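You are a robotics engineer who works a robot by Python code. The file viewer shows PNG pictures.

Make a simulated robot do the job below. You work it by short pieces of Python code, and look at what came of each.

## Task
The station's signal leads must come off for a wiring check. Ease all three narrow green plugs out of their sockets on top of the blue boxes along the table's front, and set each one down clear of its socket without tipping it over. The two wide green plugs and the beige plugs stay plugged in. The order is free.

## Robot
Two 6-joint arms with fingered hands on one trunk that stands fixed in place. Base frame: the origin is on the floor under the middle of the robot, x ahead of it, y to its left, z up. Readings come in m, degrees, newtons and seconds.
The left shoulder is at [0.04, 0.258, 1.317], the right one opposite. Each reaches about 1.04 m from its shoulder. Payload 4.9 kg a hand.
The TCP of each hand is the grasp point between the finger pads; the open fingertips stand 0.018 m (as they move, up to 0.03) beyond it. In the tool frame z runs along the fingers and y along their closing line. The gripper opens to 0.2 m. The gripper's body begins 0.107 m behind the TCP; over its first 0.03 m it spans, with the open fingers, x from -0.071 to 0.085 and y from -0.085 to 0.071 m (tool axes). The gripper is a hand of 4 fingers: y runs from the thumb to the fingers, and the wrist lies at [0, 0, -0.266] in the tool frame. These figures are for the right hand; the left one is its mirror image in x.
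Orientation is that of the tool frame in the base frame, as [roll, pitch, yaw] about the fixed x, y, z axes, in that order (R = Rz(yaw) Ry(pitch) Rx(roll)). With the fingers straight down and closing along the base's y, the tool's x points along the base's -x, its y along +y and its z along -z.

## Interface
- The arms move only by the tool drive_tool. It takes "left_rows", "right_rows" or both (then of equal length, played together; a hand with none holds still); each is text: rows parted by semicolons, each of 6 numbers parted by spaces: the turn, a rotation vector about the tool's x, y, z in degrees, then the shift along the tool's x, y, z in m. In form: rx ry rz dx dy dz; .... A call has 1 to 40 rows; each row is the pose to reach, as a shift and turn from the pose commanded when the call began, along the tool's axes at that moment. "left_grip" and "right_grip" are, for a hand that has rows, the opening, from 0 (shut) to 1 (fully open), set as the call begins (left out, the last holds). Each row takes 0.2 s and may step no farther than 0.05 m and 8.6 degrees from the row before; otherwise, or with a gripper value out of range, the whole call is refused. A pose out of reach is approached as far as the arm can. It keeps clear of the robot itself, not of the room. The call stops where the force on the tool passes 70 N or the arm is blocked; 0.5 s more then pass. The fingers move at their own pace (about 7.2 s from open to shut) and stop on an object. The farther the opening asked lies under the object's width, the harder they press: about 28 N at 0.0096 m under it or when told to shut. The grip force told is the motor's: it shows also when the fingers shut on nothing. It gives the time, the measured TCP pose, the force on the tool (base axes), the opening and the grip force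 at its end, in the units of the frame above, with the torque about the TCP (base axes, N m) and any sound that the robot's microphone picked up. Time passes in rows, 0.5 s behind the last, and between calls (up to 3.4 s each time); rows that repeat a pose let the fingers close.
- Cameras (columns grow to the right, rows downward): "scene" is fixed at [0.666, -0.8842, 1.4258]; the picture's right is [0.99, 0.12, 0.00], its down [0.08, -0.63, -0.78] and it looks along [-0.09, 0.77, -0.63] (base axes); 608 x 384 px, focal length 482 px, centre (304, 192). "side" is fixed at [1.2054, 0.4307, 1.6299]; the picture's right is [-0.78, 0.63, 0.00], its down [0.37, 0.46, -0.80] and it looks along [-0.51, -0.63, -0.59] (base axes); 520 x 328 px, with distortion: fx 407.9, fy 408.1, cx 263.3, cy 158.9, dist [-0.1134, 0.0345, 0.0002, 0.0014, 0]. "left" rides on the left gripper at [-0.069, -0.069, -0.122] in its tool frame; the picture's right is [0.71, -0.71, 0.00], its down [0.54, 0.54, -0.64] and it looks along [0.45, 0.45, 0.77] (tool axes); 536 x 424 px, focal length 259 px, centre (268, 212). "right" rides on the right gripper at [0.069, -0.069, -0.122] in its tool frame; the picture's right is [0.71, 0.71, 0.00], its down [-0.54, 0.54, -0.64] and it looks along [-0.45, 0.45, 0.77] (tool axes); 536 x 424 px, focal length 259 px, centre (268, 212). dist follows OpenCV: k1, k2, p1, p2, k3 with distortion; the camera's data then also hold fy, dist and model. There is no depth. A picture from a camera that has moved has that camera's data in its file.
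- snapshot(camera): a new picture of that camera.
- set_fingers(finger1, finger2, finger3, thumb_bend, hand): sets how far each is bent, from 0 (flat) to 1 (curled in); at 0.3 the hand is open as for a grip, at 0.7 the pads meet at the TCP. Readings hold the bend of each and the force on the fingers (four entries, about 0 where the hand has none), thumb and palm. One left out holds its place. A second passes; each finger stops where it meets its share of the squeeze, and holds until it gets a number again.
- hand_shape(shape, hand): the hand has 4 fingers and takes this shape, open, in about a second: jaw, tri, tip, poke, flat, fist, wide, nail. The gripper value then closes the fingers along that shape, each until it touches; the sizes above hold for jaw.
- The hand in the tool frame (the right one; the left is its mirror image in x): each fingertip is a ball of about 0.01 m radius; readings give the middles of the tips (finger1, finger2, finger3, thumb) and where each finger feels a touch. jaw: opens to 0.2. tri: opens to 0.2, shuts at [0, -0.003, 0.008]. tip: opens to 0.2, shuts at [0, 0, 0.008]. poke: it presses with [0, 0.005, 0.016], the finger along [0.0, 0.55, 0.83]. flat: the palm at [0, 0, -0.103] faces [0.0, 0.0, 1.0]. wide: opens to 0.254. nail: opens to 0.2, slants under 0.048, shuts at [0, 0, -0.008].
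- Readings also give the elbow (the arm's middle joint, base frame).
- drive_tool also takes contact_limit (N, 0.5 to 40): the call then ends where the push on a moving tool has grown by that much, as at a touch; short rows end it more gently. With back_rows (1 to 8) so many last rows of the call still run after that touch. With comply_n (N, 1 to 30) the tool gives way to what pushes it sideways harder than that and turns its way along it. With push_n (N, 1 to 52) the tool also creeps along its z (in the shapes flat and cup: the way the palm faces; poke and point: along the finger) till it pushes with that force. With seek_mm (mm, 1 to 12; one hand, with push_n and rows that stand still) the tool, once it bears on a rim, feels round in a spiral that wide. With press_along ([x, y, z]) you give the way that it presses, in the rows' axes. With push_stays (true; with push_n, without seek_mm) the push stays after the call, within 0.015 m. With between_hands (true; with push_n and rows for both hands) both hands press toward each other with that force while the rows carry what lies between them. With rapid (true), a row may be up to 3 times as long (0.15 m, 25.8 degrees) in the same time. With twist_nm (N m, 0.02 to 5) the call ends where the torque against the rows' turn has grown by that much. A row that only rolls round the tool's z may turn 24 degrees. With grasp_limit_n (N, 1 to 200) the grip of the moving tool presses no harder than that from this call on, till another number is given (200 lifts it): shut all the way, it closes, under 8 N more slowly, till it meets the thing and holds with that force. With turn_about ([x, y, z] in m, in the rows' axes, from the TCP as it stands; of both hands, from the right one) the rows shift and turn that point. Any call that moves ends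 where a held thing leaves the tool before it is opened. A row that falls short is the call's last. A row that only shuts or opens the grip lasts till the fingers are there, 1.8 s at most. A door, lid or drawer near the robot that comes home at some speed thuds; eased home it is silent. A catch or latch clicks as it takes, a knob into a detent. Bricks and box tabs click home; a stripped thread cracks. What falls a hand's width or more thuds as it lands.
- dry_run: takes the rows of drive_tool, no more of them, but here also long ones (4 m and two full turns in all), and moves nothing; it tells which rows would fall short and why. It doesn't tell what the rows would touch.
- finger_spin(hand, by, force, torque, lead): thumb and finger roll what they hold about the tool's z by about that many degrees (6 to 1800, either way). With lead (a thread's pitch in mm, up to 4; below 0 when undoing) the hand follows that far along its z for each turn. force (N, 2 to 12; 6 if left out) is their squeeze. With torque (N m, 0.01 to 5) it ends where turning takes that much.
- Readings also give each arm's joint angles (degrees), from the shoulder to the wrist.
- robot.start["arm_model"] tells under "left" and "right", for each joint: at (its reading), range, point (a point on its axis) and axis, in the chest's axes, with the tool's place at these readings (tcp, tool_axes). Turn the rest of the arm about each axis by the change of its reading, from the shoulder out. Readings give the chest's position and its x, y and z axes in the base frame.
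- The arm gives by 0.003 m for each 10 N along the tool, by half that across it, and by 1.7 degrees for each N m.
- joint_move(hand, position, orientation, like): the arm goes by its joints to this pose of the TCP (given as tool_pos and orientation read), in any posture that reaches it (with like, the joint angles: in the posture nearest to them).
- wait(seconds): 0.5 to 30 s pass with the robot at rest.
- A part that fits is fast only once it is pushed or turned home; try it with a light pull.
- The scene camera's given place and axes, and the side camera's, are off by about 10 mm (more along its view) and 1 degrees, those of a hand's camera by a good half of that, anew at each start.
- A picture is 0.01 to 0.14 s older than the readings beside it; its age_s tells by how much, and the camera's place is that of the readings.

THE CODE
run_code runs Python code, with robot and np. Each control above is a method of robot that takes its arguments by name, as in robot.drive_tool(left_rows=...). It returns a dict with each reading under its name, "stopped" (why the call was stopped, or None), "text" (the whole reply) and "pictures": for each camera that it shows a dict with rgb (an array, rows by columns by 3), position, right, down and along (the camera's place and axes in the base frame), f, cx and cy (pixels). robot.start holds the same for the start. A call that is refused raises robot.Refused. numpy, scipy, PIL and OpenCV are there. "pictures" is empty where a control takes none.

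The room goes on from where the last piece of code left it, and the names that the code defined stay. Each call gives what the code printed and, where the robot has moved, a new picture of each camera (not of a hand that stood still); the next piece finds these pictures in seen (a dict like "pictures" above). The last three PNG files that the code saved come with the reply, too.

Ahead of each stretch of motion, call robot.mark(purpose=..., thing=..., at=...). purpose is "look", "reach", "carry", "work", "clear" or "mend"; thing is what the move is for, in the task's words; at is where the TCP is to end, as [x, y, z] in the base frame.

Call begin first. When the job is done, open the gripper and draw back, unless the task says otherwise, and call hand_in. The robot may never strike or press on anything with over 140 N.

Request:
begin()

```text
The code runs in /workdir/runs/start0.
clock: 0.0
left_tool_pos: [0.738, 0.0182, 1.0668]
left_orientation: [180.0, -0.1, 159.7]
left_ft_force: [-0.1, -0.2, 0.2]
left_ft_torque: [0.02, -0.02, 0.0]
left_grip_width: 0.1997
left_gripper_force: 0.1
left_shape: jaw
left_bend: [0.3, 0.3, 0.3, 0.3]
left_finger forces: [0.0, 0.1, 0.0, 0.0, 0.0, 0.0]
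left_fingertips: [[-0.1098, 0.0001, 0.0079], [-0.0004, 0.1102, 0.0076], [0.1114, 0.0002, 0.0079], [-0.0004, -0.1099, 0.0085]]
left_joint angles: [66.6, -20.8, 0.0, 45.1, 51.5, -148.2, 145.7]
left_elbow: [0.3697, 0.1261, 1.208]
right_tool_pos: [0.4625, -0.5254, 1.0954]
right_orientation: [-180.0, 0.0, 159.6]
right_ft_force: [0.5, -0.3, -0.3]
right_ft_torque: [-0.01, -0.01, -0.04]
right_grip_width: 0.1999
right_gripper_force: 0.1
right_shape: jaw
right_bend: [0.3, 0.3, 0.3, 0.3]
right_finger forces: [0.0, 0.0, 0.0, 0.1, 0.0, 0.0]
right_fingertips: [[0.1093, 0.0004, 0.0087], [0.0008, 0.108, 0.0082], [-0.1085, -0.0001, 0.0077], [0.0001, -0.1099, 0.0076]]
right_joint angles: [-2.4, 103.4, 0.0, 109.0, -109.1, 100.4, 97.9]
right_elbow: [0.0769, -0.6203, 1.4022]
chest position: [-0.0005, 0.0007, 1.3171]
chest axes: [[1.0, 0.0, 0.0], [0.0, 1.0, 0.0], [0.0, 0.0, 1.0]]
at 0 s; pictures: scene, right, left, side
```

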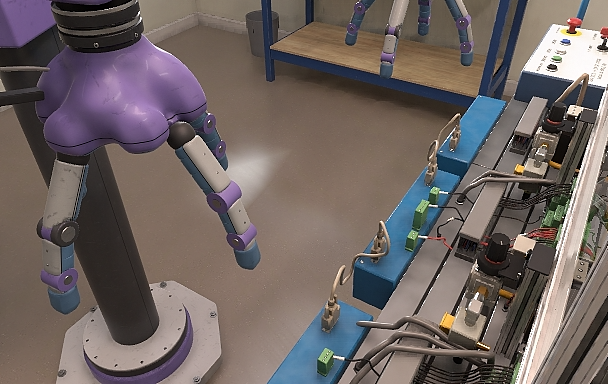

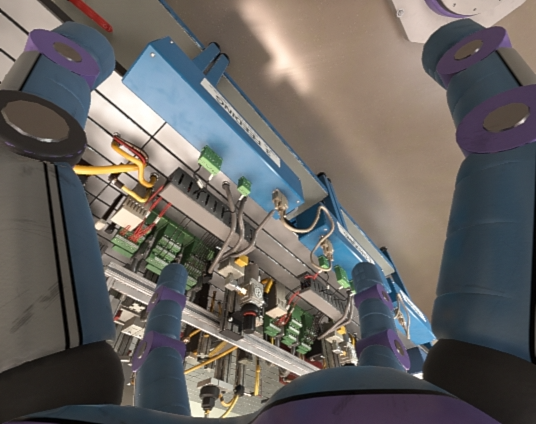

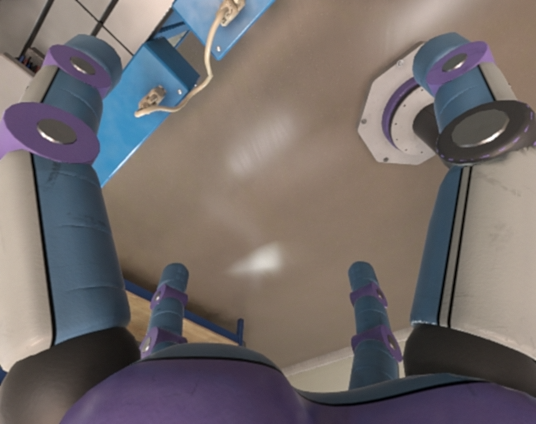

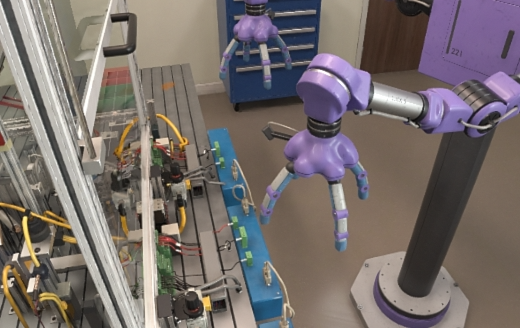

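```python
from PIL import Image
import cv2, json
P=robot.start['pictures']
for k,v in P.items():
    print(k,{a:(b if a!='rgb' else b.shape) for a,b in v.items()})
print(robot.start['arm_model'])
def crop(p,box,s,name):
    im=Image.fromarray(np.array(p['rgb']).astype(np.uint8)).crop(box)
    im=im.resize((im.width*s,im.height*s),Image.BICUBIC); im.save(name)
crop(P['scene'],(290,150,520,384),5,'a.png')
crop(P['side'],(170,120,310,328),6,'b.png')
crop(P['right'],(170,120,400,320),5,'c.png')
```

```text
scene {'position': array([ 0.666 , -0.8842,  1.4258]), 'right': array([0.9926, 0.1212, 0.    ]), 'down': array([ 0.0766, -0.6273, -0.775 ]), 'along': array([-0.0939,  0.7693, -0.632 ]), 'f': 482.2, 'cx': 304.0, 'cy': 192.0, 'age_s': 0.043, 'rgb': (384, 608, 3)}
right {'position': array([ 0.3731, -0.5662,  1.219 ]), 'right': array([-4.198e-01,  9.076e-01,  6.000e-04]), 'down': array([0.6956, 0.3213, 0.6425]), 'along': array([ 0.583 ,  0.2702, -0.7662]), 'f': 259.4, 'cx': 268.0, 'cy': 212.0, 'age_s': 0.032, 'rgb': (424, 536, 3)}
left {'position': array([ 0.7788, -0.0714,  1.189 ]), 'right': array([-9.083e-01, -4.183e-01,  4.000e-04]), 'down': array([-0.3202,  0.6962,  0.6425]), 'along': array([-0.269 ,  0.5835, -0.7663]), 'f': 259.4, 'cx': 268.0, 'cy': 212.0, 'age_s': 0.046, 'rgb': (424, 536, 3)}
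side {'position': array([1.2054, 0.4307, 1.6299]), 'right': array([-0.7778,  0.6285,  0.    ]), 'down': array([ 0.3738,  0.4626, -0.8039]), 'along': array([-0.5052, -0.6253, -0.5947]), 'f': 407.9, 'cx': 263.3, 'cy': 158.9, 'fy': 408.1, 'dist': array([-0.1134,  0.0345,  0.0002,  0.0014,  0.    ]), 'model': 'radial', 'age_s': 0.026, 'rgb': (328, 520, 3)}
{'left': {'at': [66.58, -20.76, 0.0, 45.08, 51.51, -148.17, 145.74], 'range': [[-66.0, 170.0], [-23.0, 147.0], [0.0, 0.0], [2.0, 144.0], [-164.0, 164.0], [-164.0, 164.0], [-172.0, 172.0]], 'point': [[0.04, 0.1816, 0.0], [0.04, 0.2581, 0.0], [0.1361, 0.2184, -0.0416], [0.3732, 0.1258, -0.1086], [0.4969, 0.0857, -0.0892], [0.7369, 0.018, 0.0156], [0.737, 0.018, -0.0394]], 'axis': [[0.0, -1.0, 0.0], [0.3975, 0.0, 0.9176], [0.0, 0.0, 0.0], [-0.3253, -0.9351, 0.1409], [-0.8873, 0.2503, -0.3873], [-0.8407, -0.2086, 0.4997], [-0.0005, -0.0001, 1.0]], 'slides': [False, False, False, False, False, False, False], 'tcp': [0.7371, 0.0181, -0.2501], 'tool_axes': [[-0.9378, 0.3472, -0.0004], [0.3472, 0.9378, 0.0003], [0.0005, 0.0001, -1.0]]}, 'right': {'at': [-2.45, 103.36, 0.0, 108.97, -109.07, 100.35, 97.91], 'range': [[-66.0, 170.0], [-23.0, 147.0], [0.0, 0.0], [2.0, 144.0], [-164.0, 164.0], [-164.0, 164.0], [-172.0, 172.0]], 'point': [[0.04, -0.1817, 0.0], [0.04, -0.2581, 0.0], [0.0411, -0.367, 0.0258], [0.0764, -0.6212, 0.0847], [0.2072, -0.6111, 0.0767], [0.462, -0.5255, 0.0455], [0.462, -0.5255, -0.0095]], 'axis': [[0.0, -1.0, 0.0], [-0.9991, 0.0, 0.0427], [0.0, 0.0, 0.0], [0.0416, 0.2311, 0.972], [0.9416, 0.3162, -0.1155], [0.1858, 0.8458, -0.5001], [-0.0001, 0.0001, -1.0]], 'slides': [False, False, False, False, False, False, False], 'tcp': [0.462, -0.5255, -0.2202], 'tool_axes': [[-0.9379, 0.347, 0.0001], [0.347, 0.9379, 0.0001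], [-0.0001, 0.0001, -1.0]]}}
at 0 s; pictures: a.png, b.png, c.png
```

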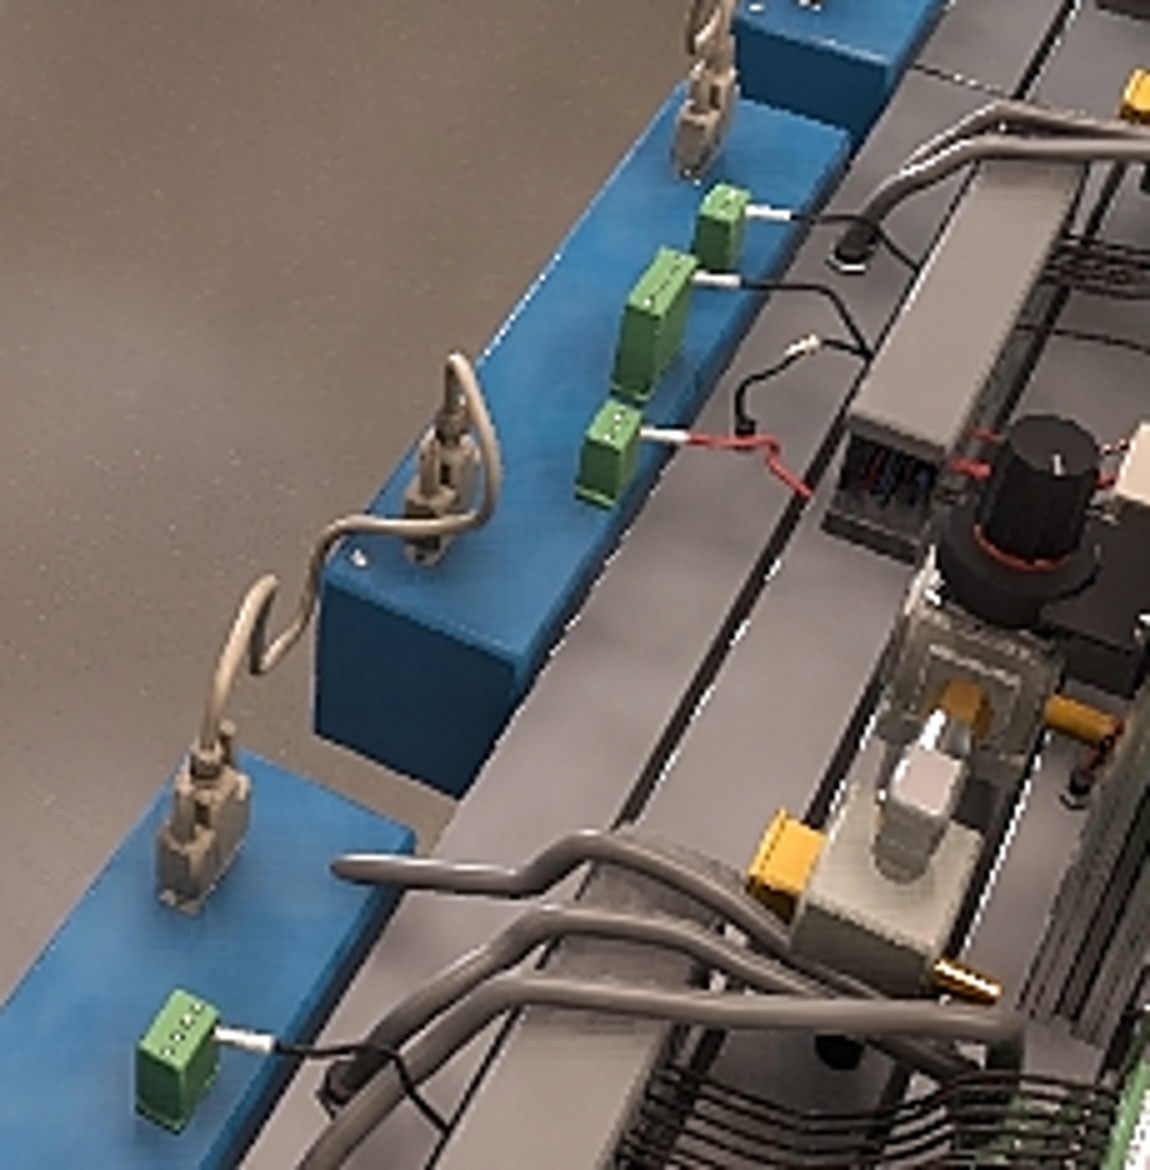

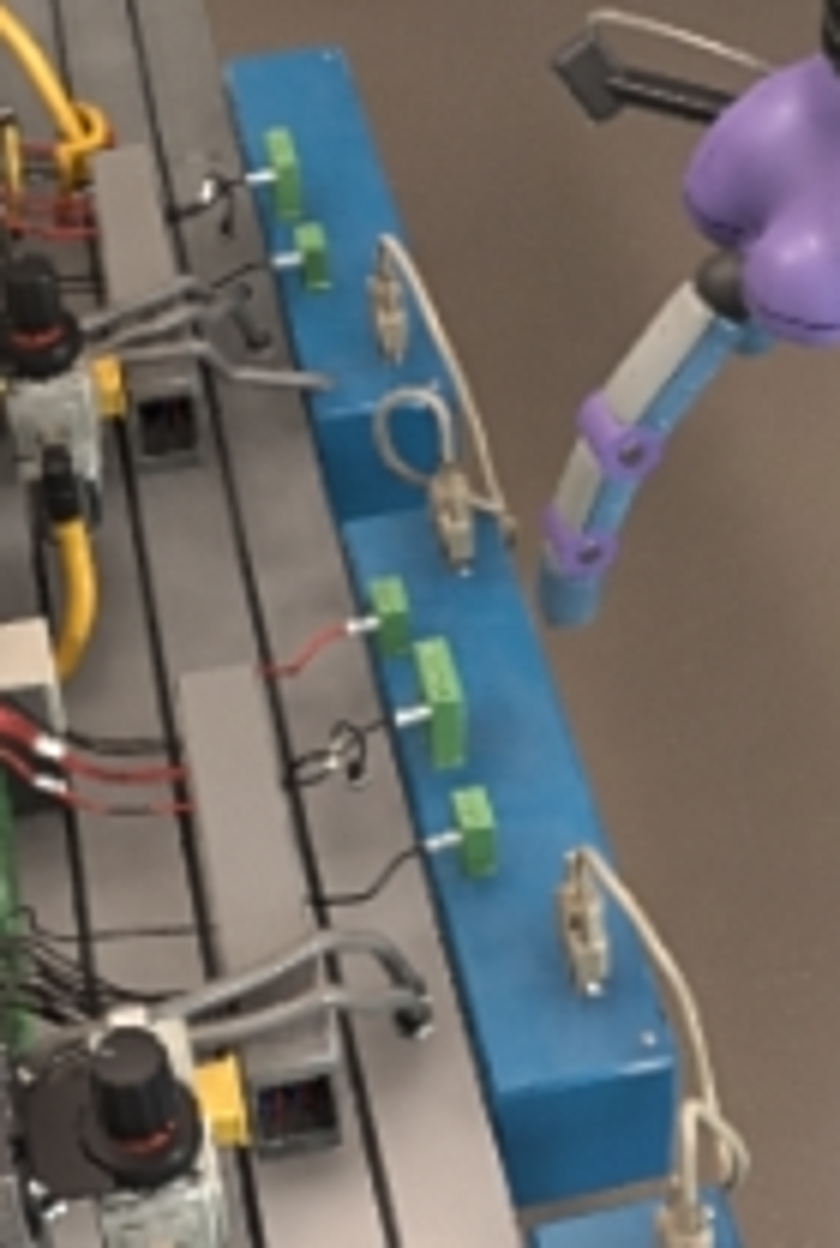

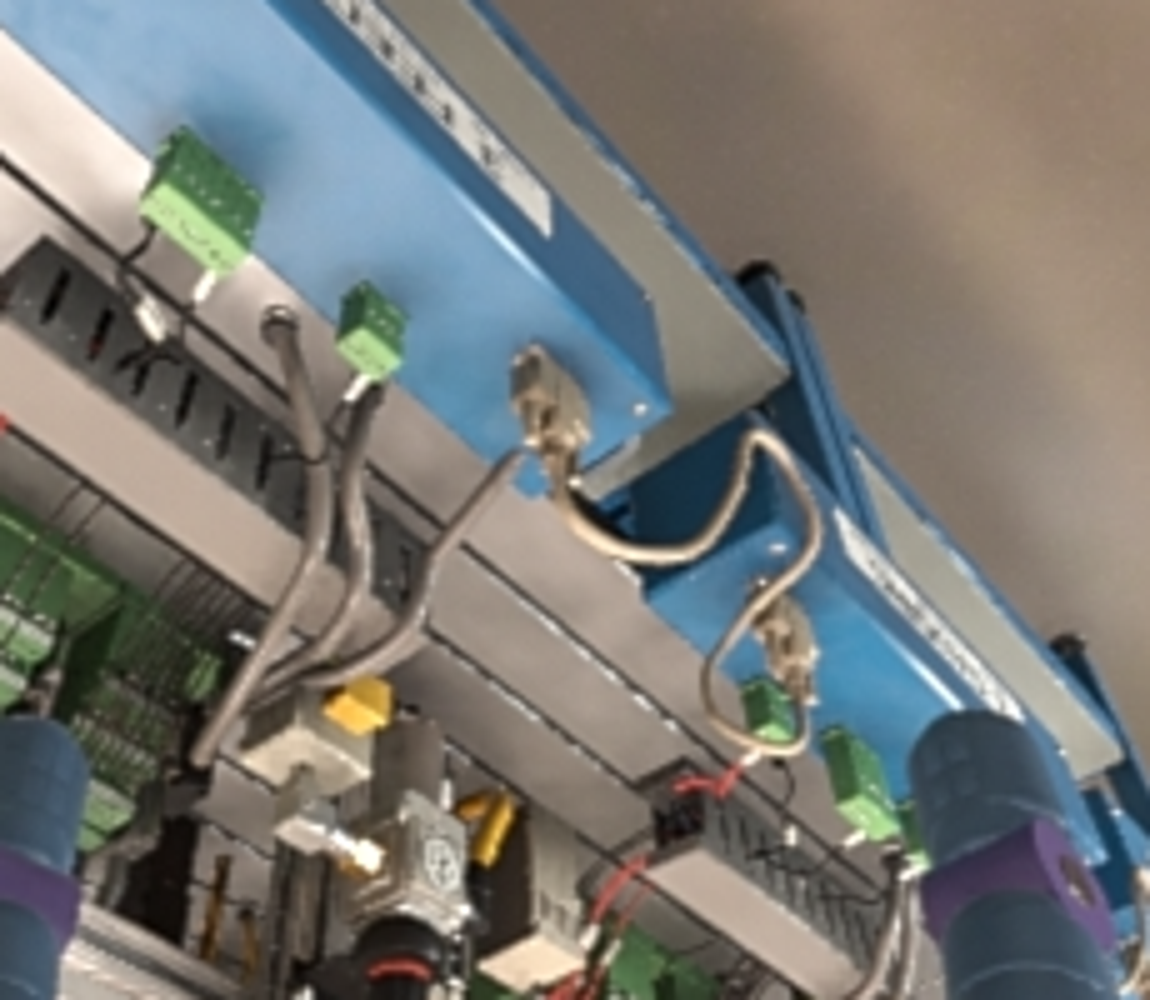

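```python
from scipy.spatial.transform import Rotation as Rot
from scipy.optimize import least_squares
np.set_printoptions(precision=4,suppress=True)
def ray(p,u,v):
    fx=p['f'];fy=p.get('fy',fx)
    if 'dist' in p:
        K=np.array([[fx,0,p['cx']],[0,fy,p['cy']],[0,0,1.]])
        x,y=cv2.undistortPoints(np.array([[[u,v]]],float),K,np.array(p['dist'],float))[0,0]
    else: x=(u-p['cx'])/fx;y=(v-p['cy'])/fy
    d=np.array(p['along'])+x*np.array(p['right'])+y*np.array(p['down'])
    return np.array(p['position']),d/np.linalg.norm(d)
def proj(p,X):
    X=np.array(X,float);d=X-np.array(p['position'])
    z=d@p['along'];x=d@p['right']/z;y=d@p['down']/z
    if 'dist' in p:
        k1,k2,p1,p2,k3=p['dist'];r=x*x+y*y;s=1+k1*r+k2*r*r+k3*r**3
        x,y=x*s+2*p1*x*y+p2*(r+2*x*x),y*s+p1*(r+2*y*y)+2*p2*x*y
    return np.stack([p['cx']+p['f']*x,p['cy']+p.get('fy',p['f'])*y],-1)
def tri(obs):
    A=np.zeros((3,3));b=np.zeros(3)
    for p,u,v in obs:
        o,d=ray(p,u,v);M=np.eye(3)-np.outer(d,d);A+=M;b+=M@o
    X=np.linalg.solve(A,b)
    return X,[np.round(proj(p,X)-[u,v],1) for p,u,v in obs]
def onz(p,u,v,z):
    o,d=ray(p,u,v);return o+d*(z-o[2])/d[2]
sc=lambda x,y:(P['scene'],290+x/5,150+y/5)
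si=lambda x,y:(P['side'],170+x/6,120+y/6)
ri=lambda x,y:(P['right'],170+x/5,120+y/5)
pts={'A':[sc(178,1022),si(310,238),ri(368,352)],
'B':[sc(612,422),si(387,592),ri(770,728)],
'W2':[sc(660,280),si(437,672),ri(868,812)],
'C':[sc(722,202),si(472,806)],
'W1':[si(280,150),ri(193,228)],
'box1 corner back':[sc(412,832),si(315,418),ri(532,497)],
'box2 corner near back':[sc(520,665),si(343,523),ri(648,597)],
'box2 screw':[sc(359,558),ri(778,547)],
'box2 far back':[sc(848,128),si(495,1090)],
'box2 far front':[sc(680,85),si(675,1060)],
}
for k,o in pts.items(): print(k,*tri(o)); 
for k,o in pts.items(): print(k,*tri(o[:2])); 
crop(P['scene'],(300,330,370,384),14,'a.png')
crop(P['scene'],(390,175,470,260),12,'b.png')
crop(P['right'],(185,135,275,215),12,'c.png')
```

```text
A [ 0.6426 -0.4958  0.826 ] [array([-4.7, -6.8]), array([-2.2,  1.4]), array([-2.5, -1.5])]
B [ 0.7705 -0.2428  0.8286] [array([-6.8, -4. ]), array([-2.1,  2.1]), array([-2.9,  0.8])]
W2 [ 0.7899 -0.1775  0.8429] [array([-6.3, -4.4]), array([-2.2,  2.2]), array([-3.2,  0.2])]
C [ 0.8208 -0.1199  0.8329] [array([-5.1, -2.5]), array([-4.1,  1.6])]
W1 [ 0.6096 -0.563   0.841 ] [array([-0.5, -0.2]), array([ 0.9, -0.4])]
box1 corner back [ 0.7074 -0.3988  0.7952] [array([-5.7, -6.8]), array([-2.2,  1.7]), array([-3.2, -0.9])]
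box2 corner near back [ 0.7416 -0.3241  0.7951] [array([-6.2, -7. ]), array([-2.3,  2. ]), array([-3.8, -0.9])]
box2 screw [ 0.6993 -0.2689  0.7737] [array([ 1. , -2.9]), array([-1.4, -2. ])]
box2 far back [ 0.8863 -0.0226  0.8021] [array([-5.3, -2.3]), array([-4.9,  1.7])]
box2 far front [0.8197 0.0091 0.7964] [array([-4.5, -2.4]), array([-4.3,  1.9])]
A [ 0.6415 -0.5001  0.8246] [array([-5.8, -3.6]), array([-2.7,  1.1])]
B [ 0.7726 -0.247   0.8297] [array([-5.4, -2.8]), array([-3.6,  1.3])]
W2 [ 0.7916 -0.1823  0.8428] [array([-5.2, -2.6]), array([-3.8,  1.5])]
C [ 0.8208 -0.1199  0.8329] [array([-5.1, -2.5]), array([-4.1,  1.6])]
W1 [ 0.6096 -0.563   0.841 ] [array([-0.5, -0.2]), array([ 0.9, -0.4])]
box1 corner back [ 0.7073 -0.4044  0.7939] [array([-5.9, -3.4]), array([-3.2,  1.1])]
box2 corner near back [ 0.742  -0.3308  0.7933] [array([-6.1, -3.3]), array([-3.6,  1.3])]
box2 screw [ 0.6993 -0.2689  0.7737] [array([ 1. , -2.9]), array([-1.4, -2. ])]
box2 far back [ 0.8863 -0.0226  0.8021] [array([-5.3, -2.3]), array([-4.9,  1.7])]
box2 far front [0.8197 0.0091 0.7964] [array([-4.5, -2.4]), array([-4.3,  1.9])]
at 0 s; pictures: a.png, b.png, c.png
```

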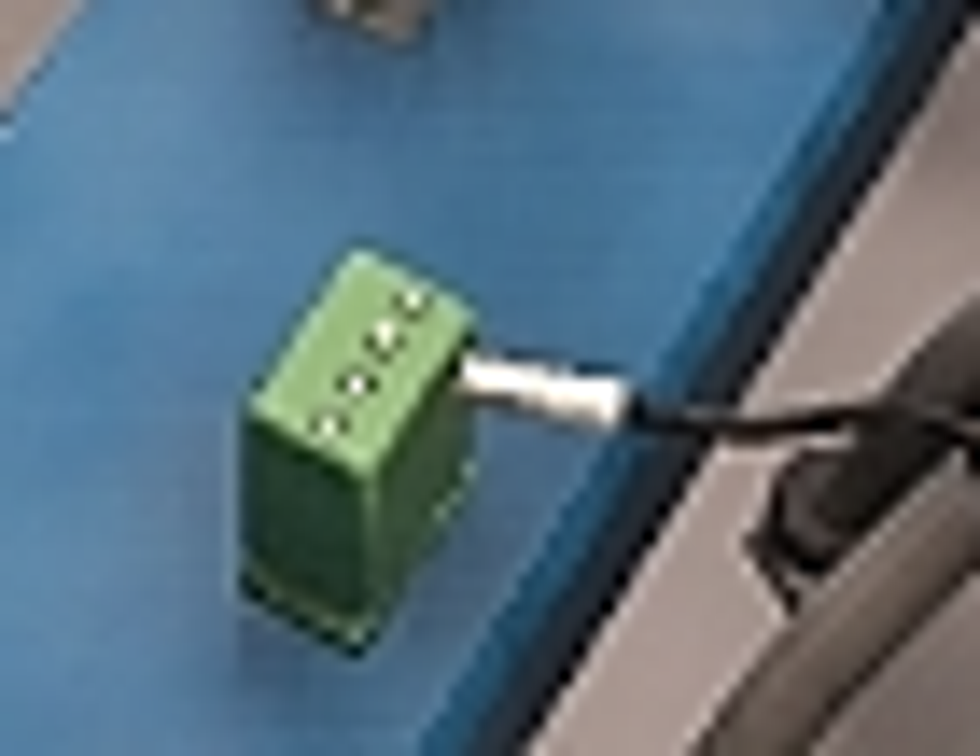

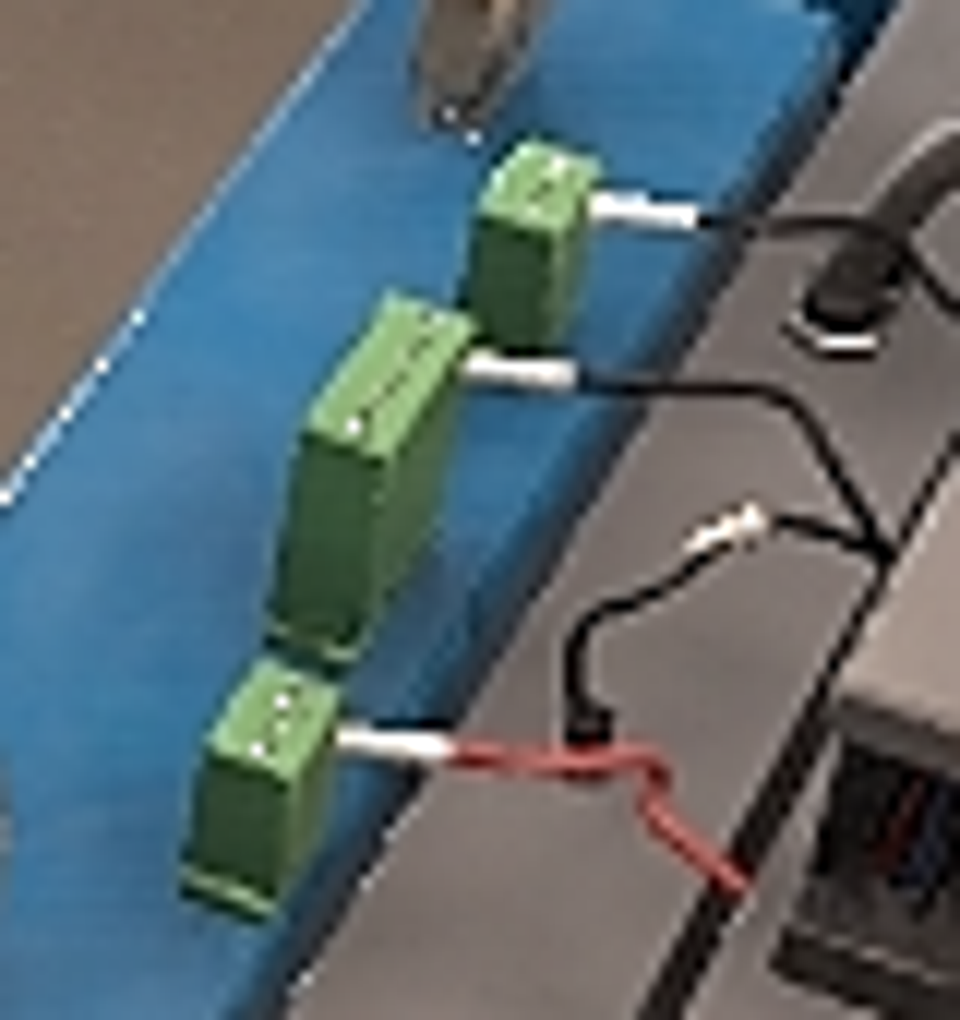

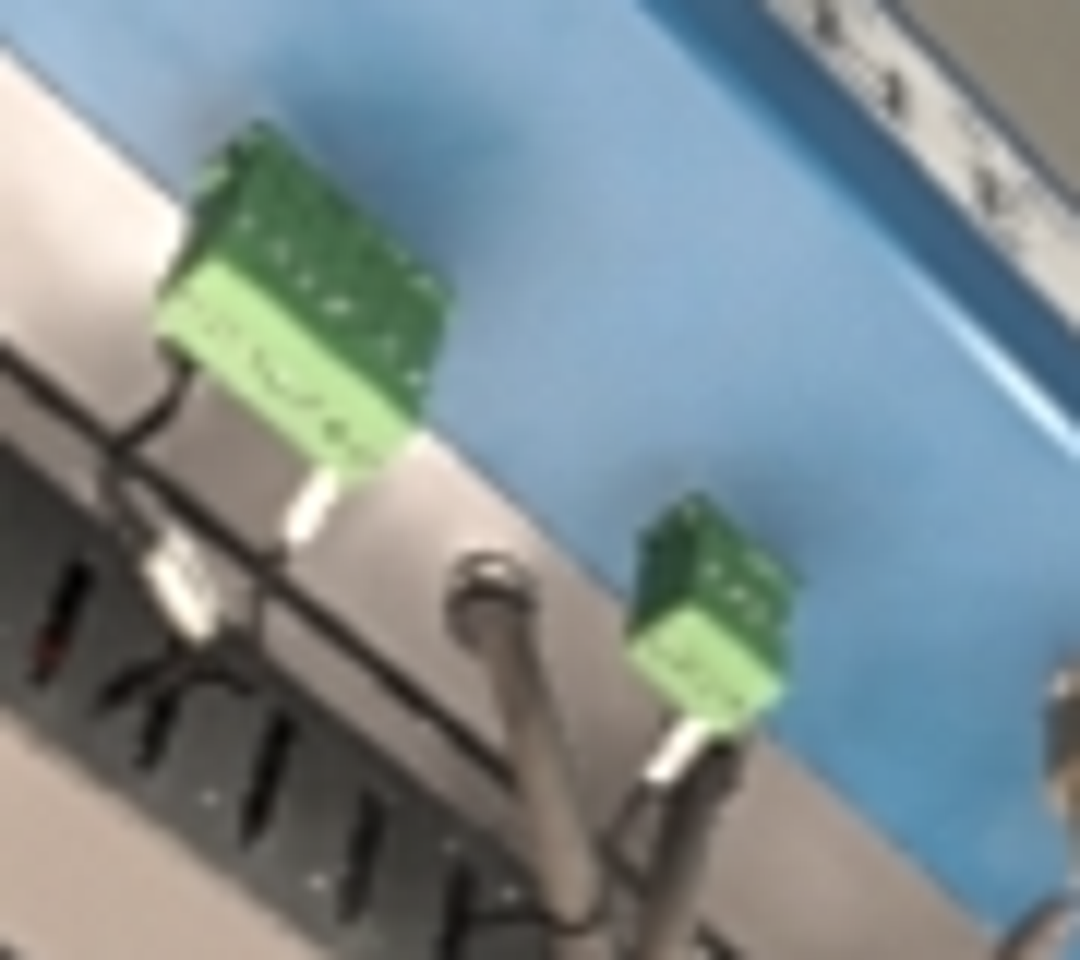

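```python
def snap(cam,n=3):
    ims=[]
    for i in range(n):
        r=robot.snapshot(camera=cam);p=dict(r['pictures'][cam]);ims.append(np.array(p['rgb'],float))
    p['rgb']=np.mean(ims,0);return p
S0={c:snap(c,4) for c in ['scene','side','right','left']}
crop(S0['scene'],(0,0,608,384),3,'a.png')
crop(S0['side'],(0,0,520,328),3,'b.png')
crop(S0['right'],(0,0,536,424),3,'c.png')
print(robot.snapshot(camera='right')['text'])
```

```text
taken
at 0 s; pictures: a.png, b.png, c.png
```

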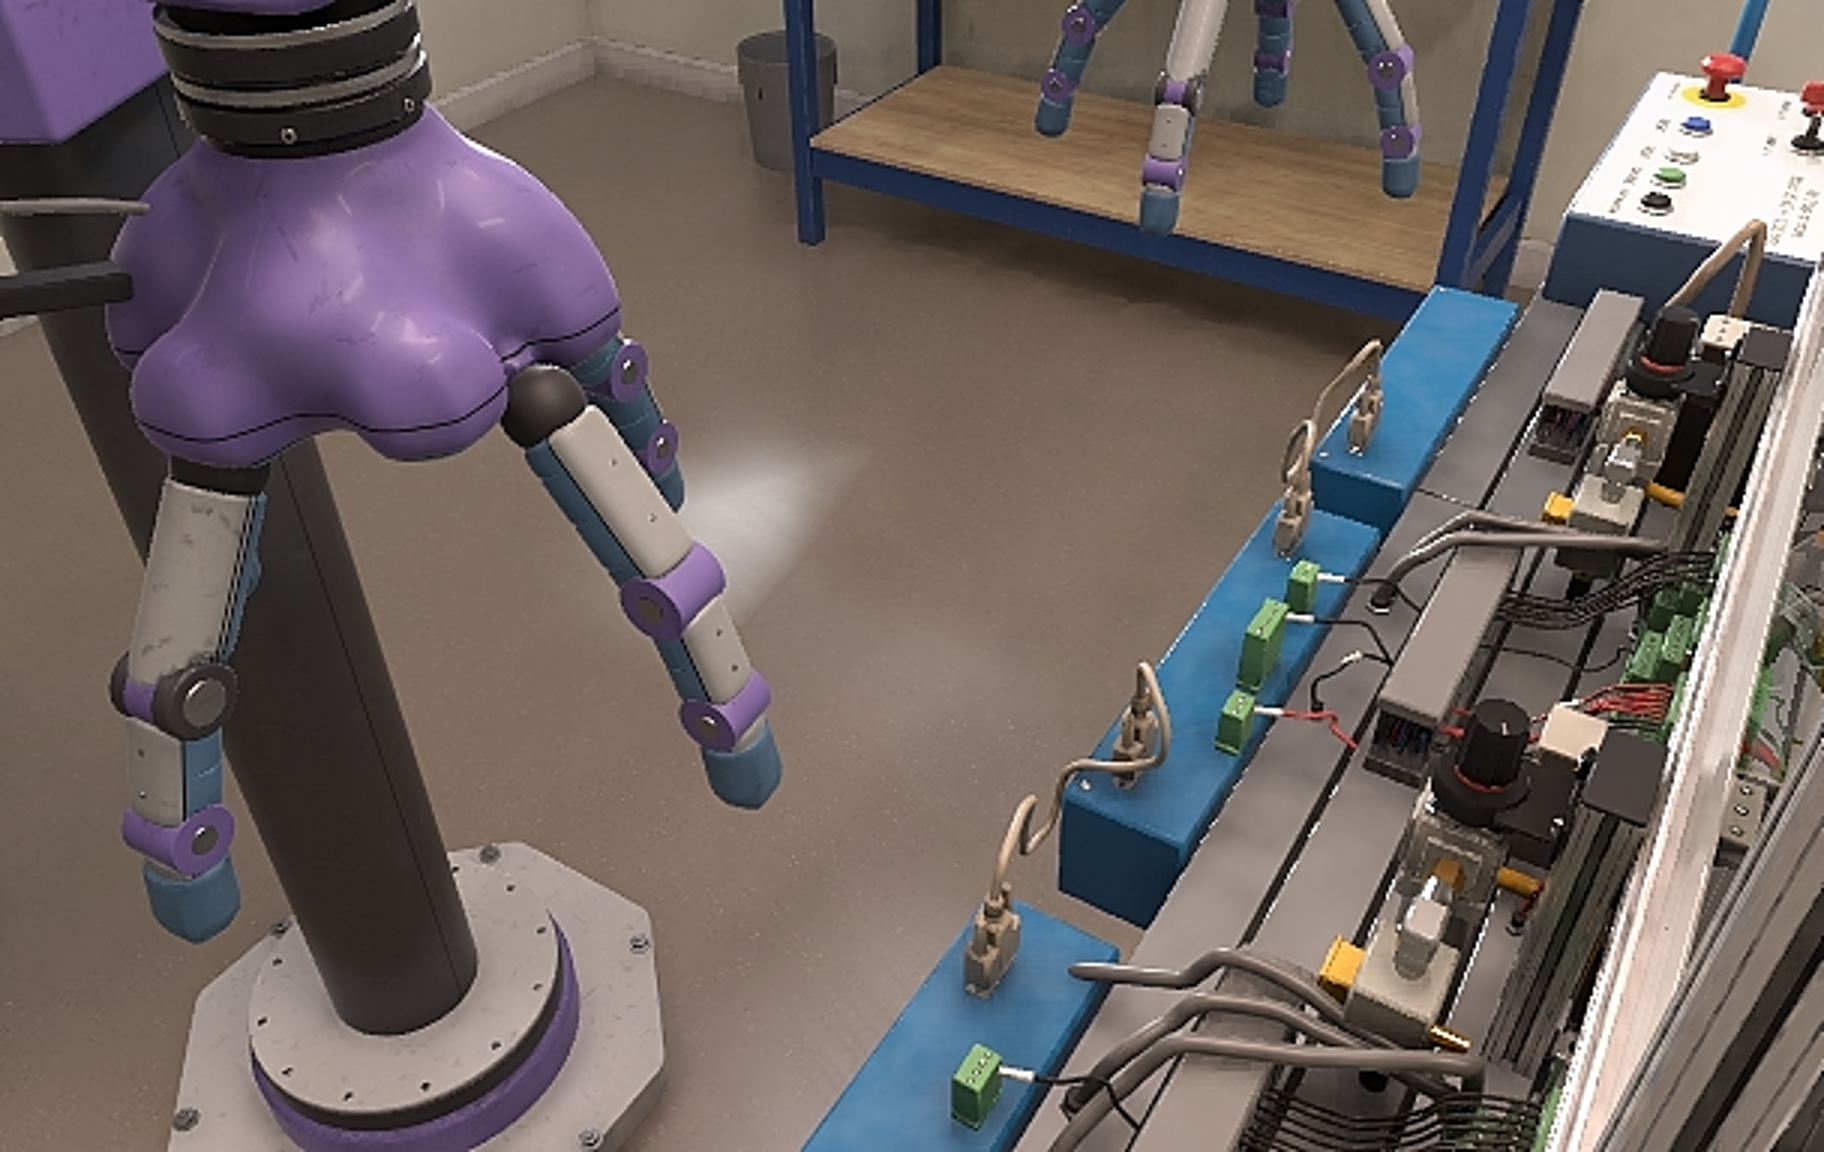

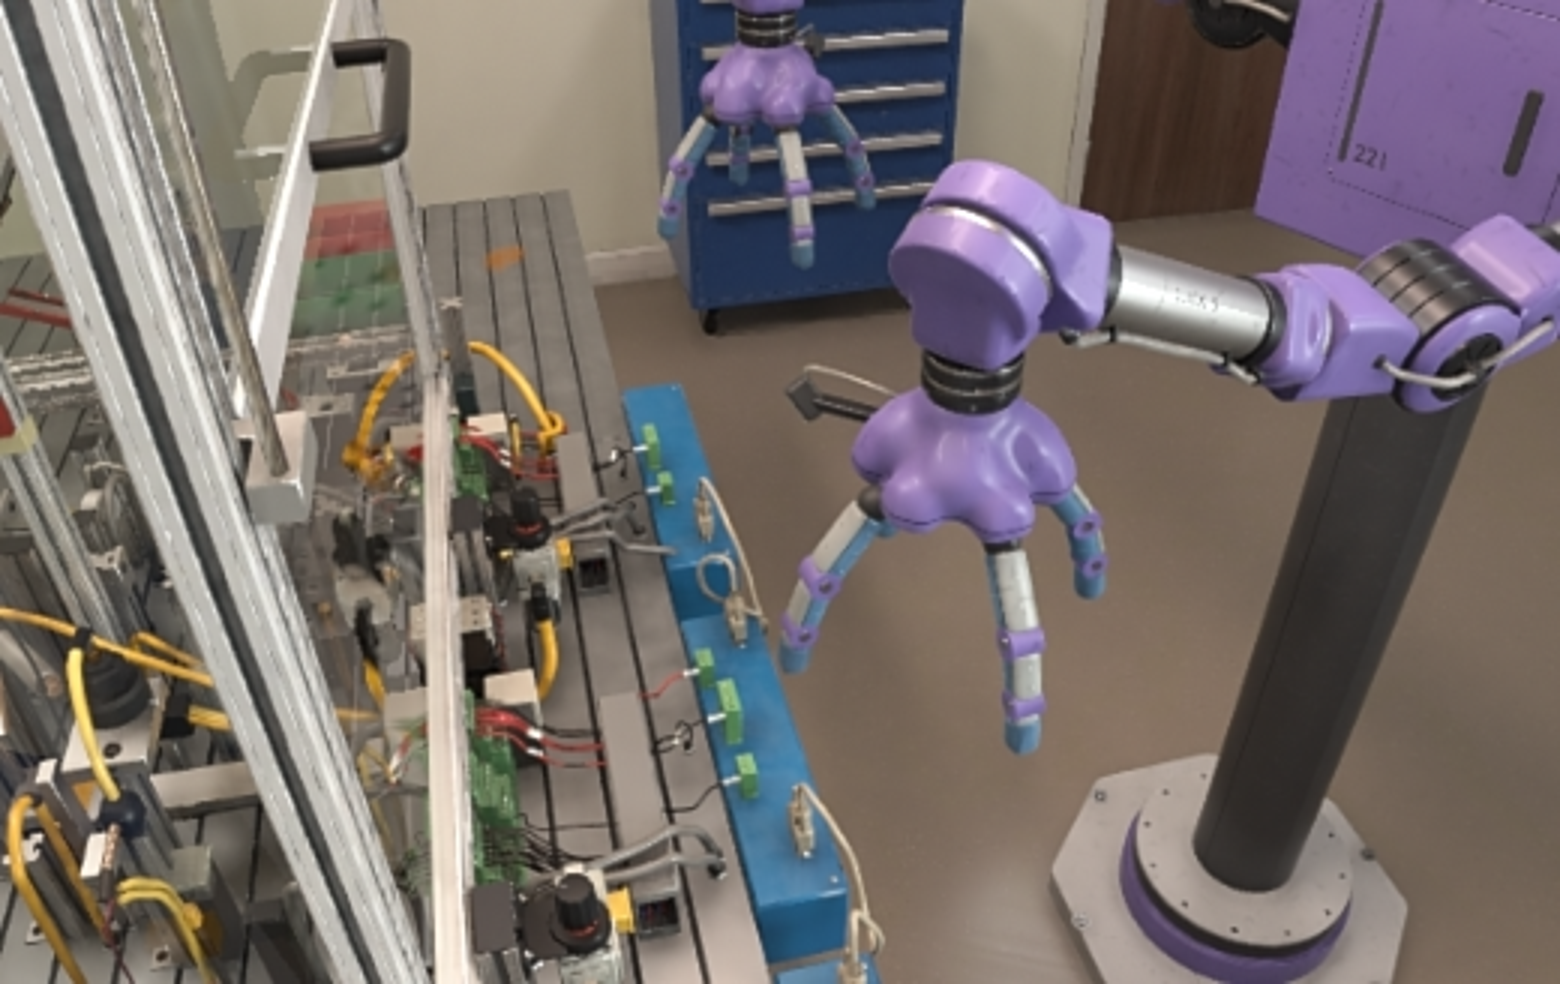

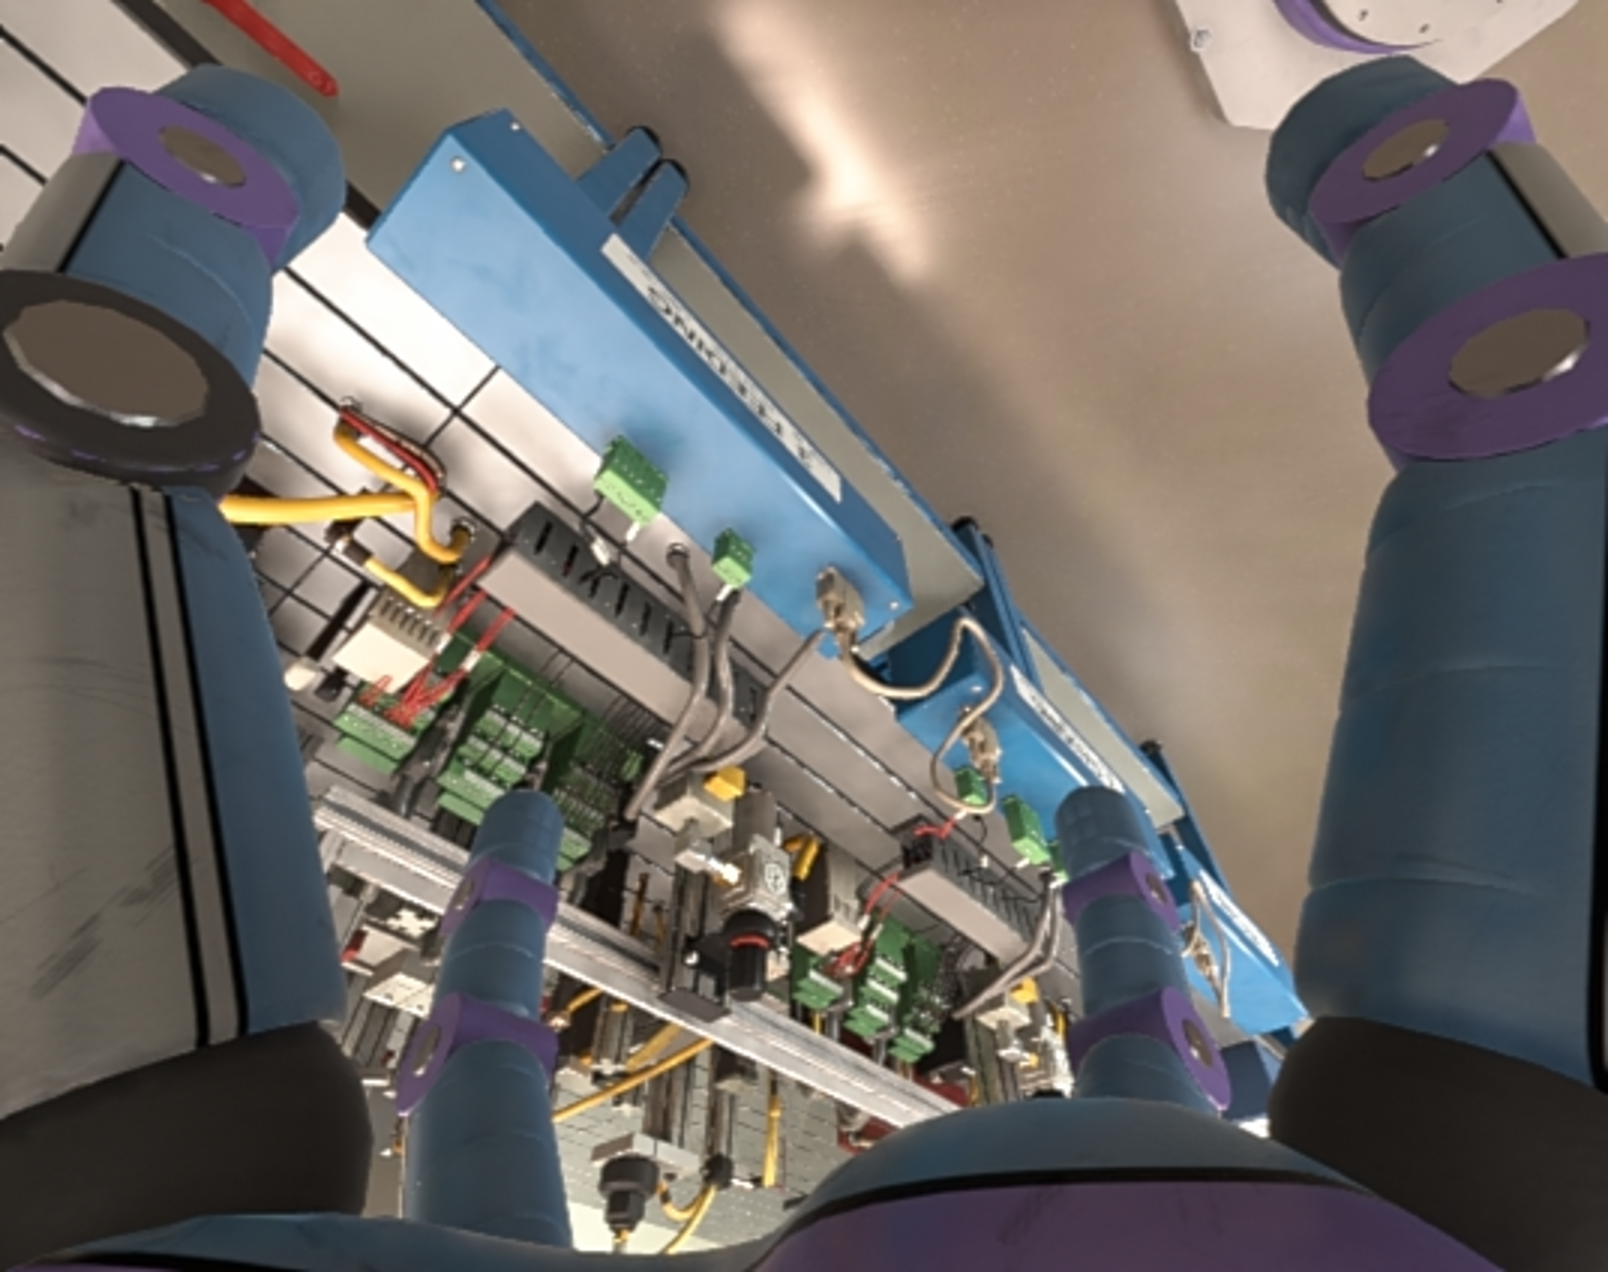

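```python
st=robot.start
def pose(r,h): return np.array(r[h+'_tool_pos']),Rot.from_euler('xyz',r[h+'_orientation'],degrees=True).as_matrix()
def tips(r,h):
    p,R=pose(r,h);return p+np.array(r[h+'_fingertips'])@R.T
for c in ['scene','side','right']:
    for h in ['left','right']:
        print(c,h,(proj(S0[c],tips(st,h))*3).round())
def corr(p,x):
    q=dict(p);R=np.stack([p['right'],p['down'],p['along']],1)
    U,_,V=np.linalg.svd(R);R=U@V
    q['position']=np.array(p['position'])+R@x[:3]
    R2=R@Rot.from_rotvec(x[3:6]).as_matrix()
    q['right'],q['down'],q['along']=R2.T
    return q
crop(S0['side'],(195,120,265,220),12,'a.png')
crop(S0['side'],(205,200,300,328),9,'b.png')
crop(S0['left'],(90,0,290,190),6,'c.png')
```

```text
scene left [[1369.  175.]
 [1249.   84.]
 [1036.  110.]
 [1136.  209.]]
scene right [[239. 550.]
 [640. 479.]
 [721. 739.]
 [214. 853.]]
side left [[ 790.  650.]
 [1015.  729.]
 [1086.  579.]
 [ 882.  520.]]
side right [[864. 198.]
 [802. 253.]
 [669. 224.]
 [739. 172.]]
right left [[1233. 1206.]
 [1455. 1207.]
 [1606. 1126.]
 [1329. 1125.]]
right right [[1326.  173.]
 [1082.  815.]
 [ 520.  817.]
 [ 270.  164.]]
at 0 s; pictures: a.png, b.png, c.png
```

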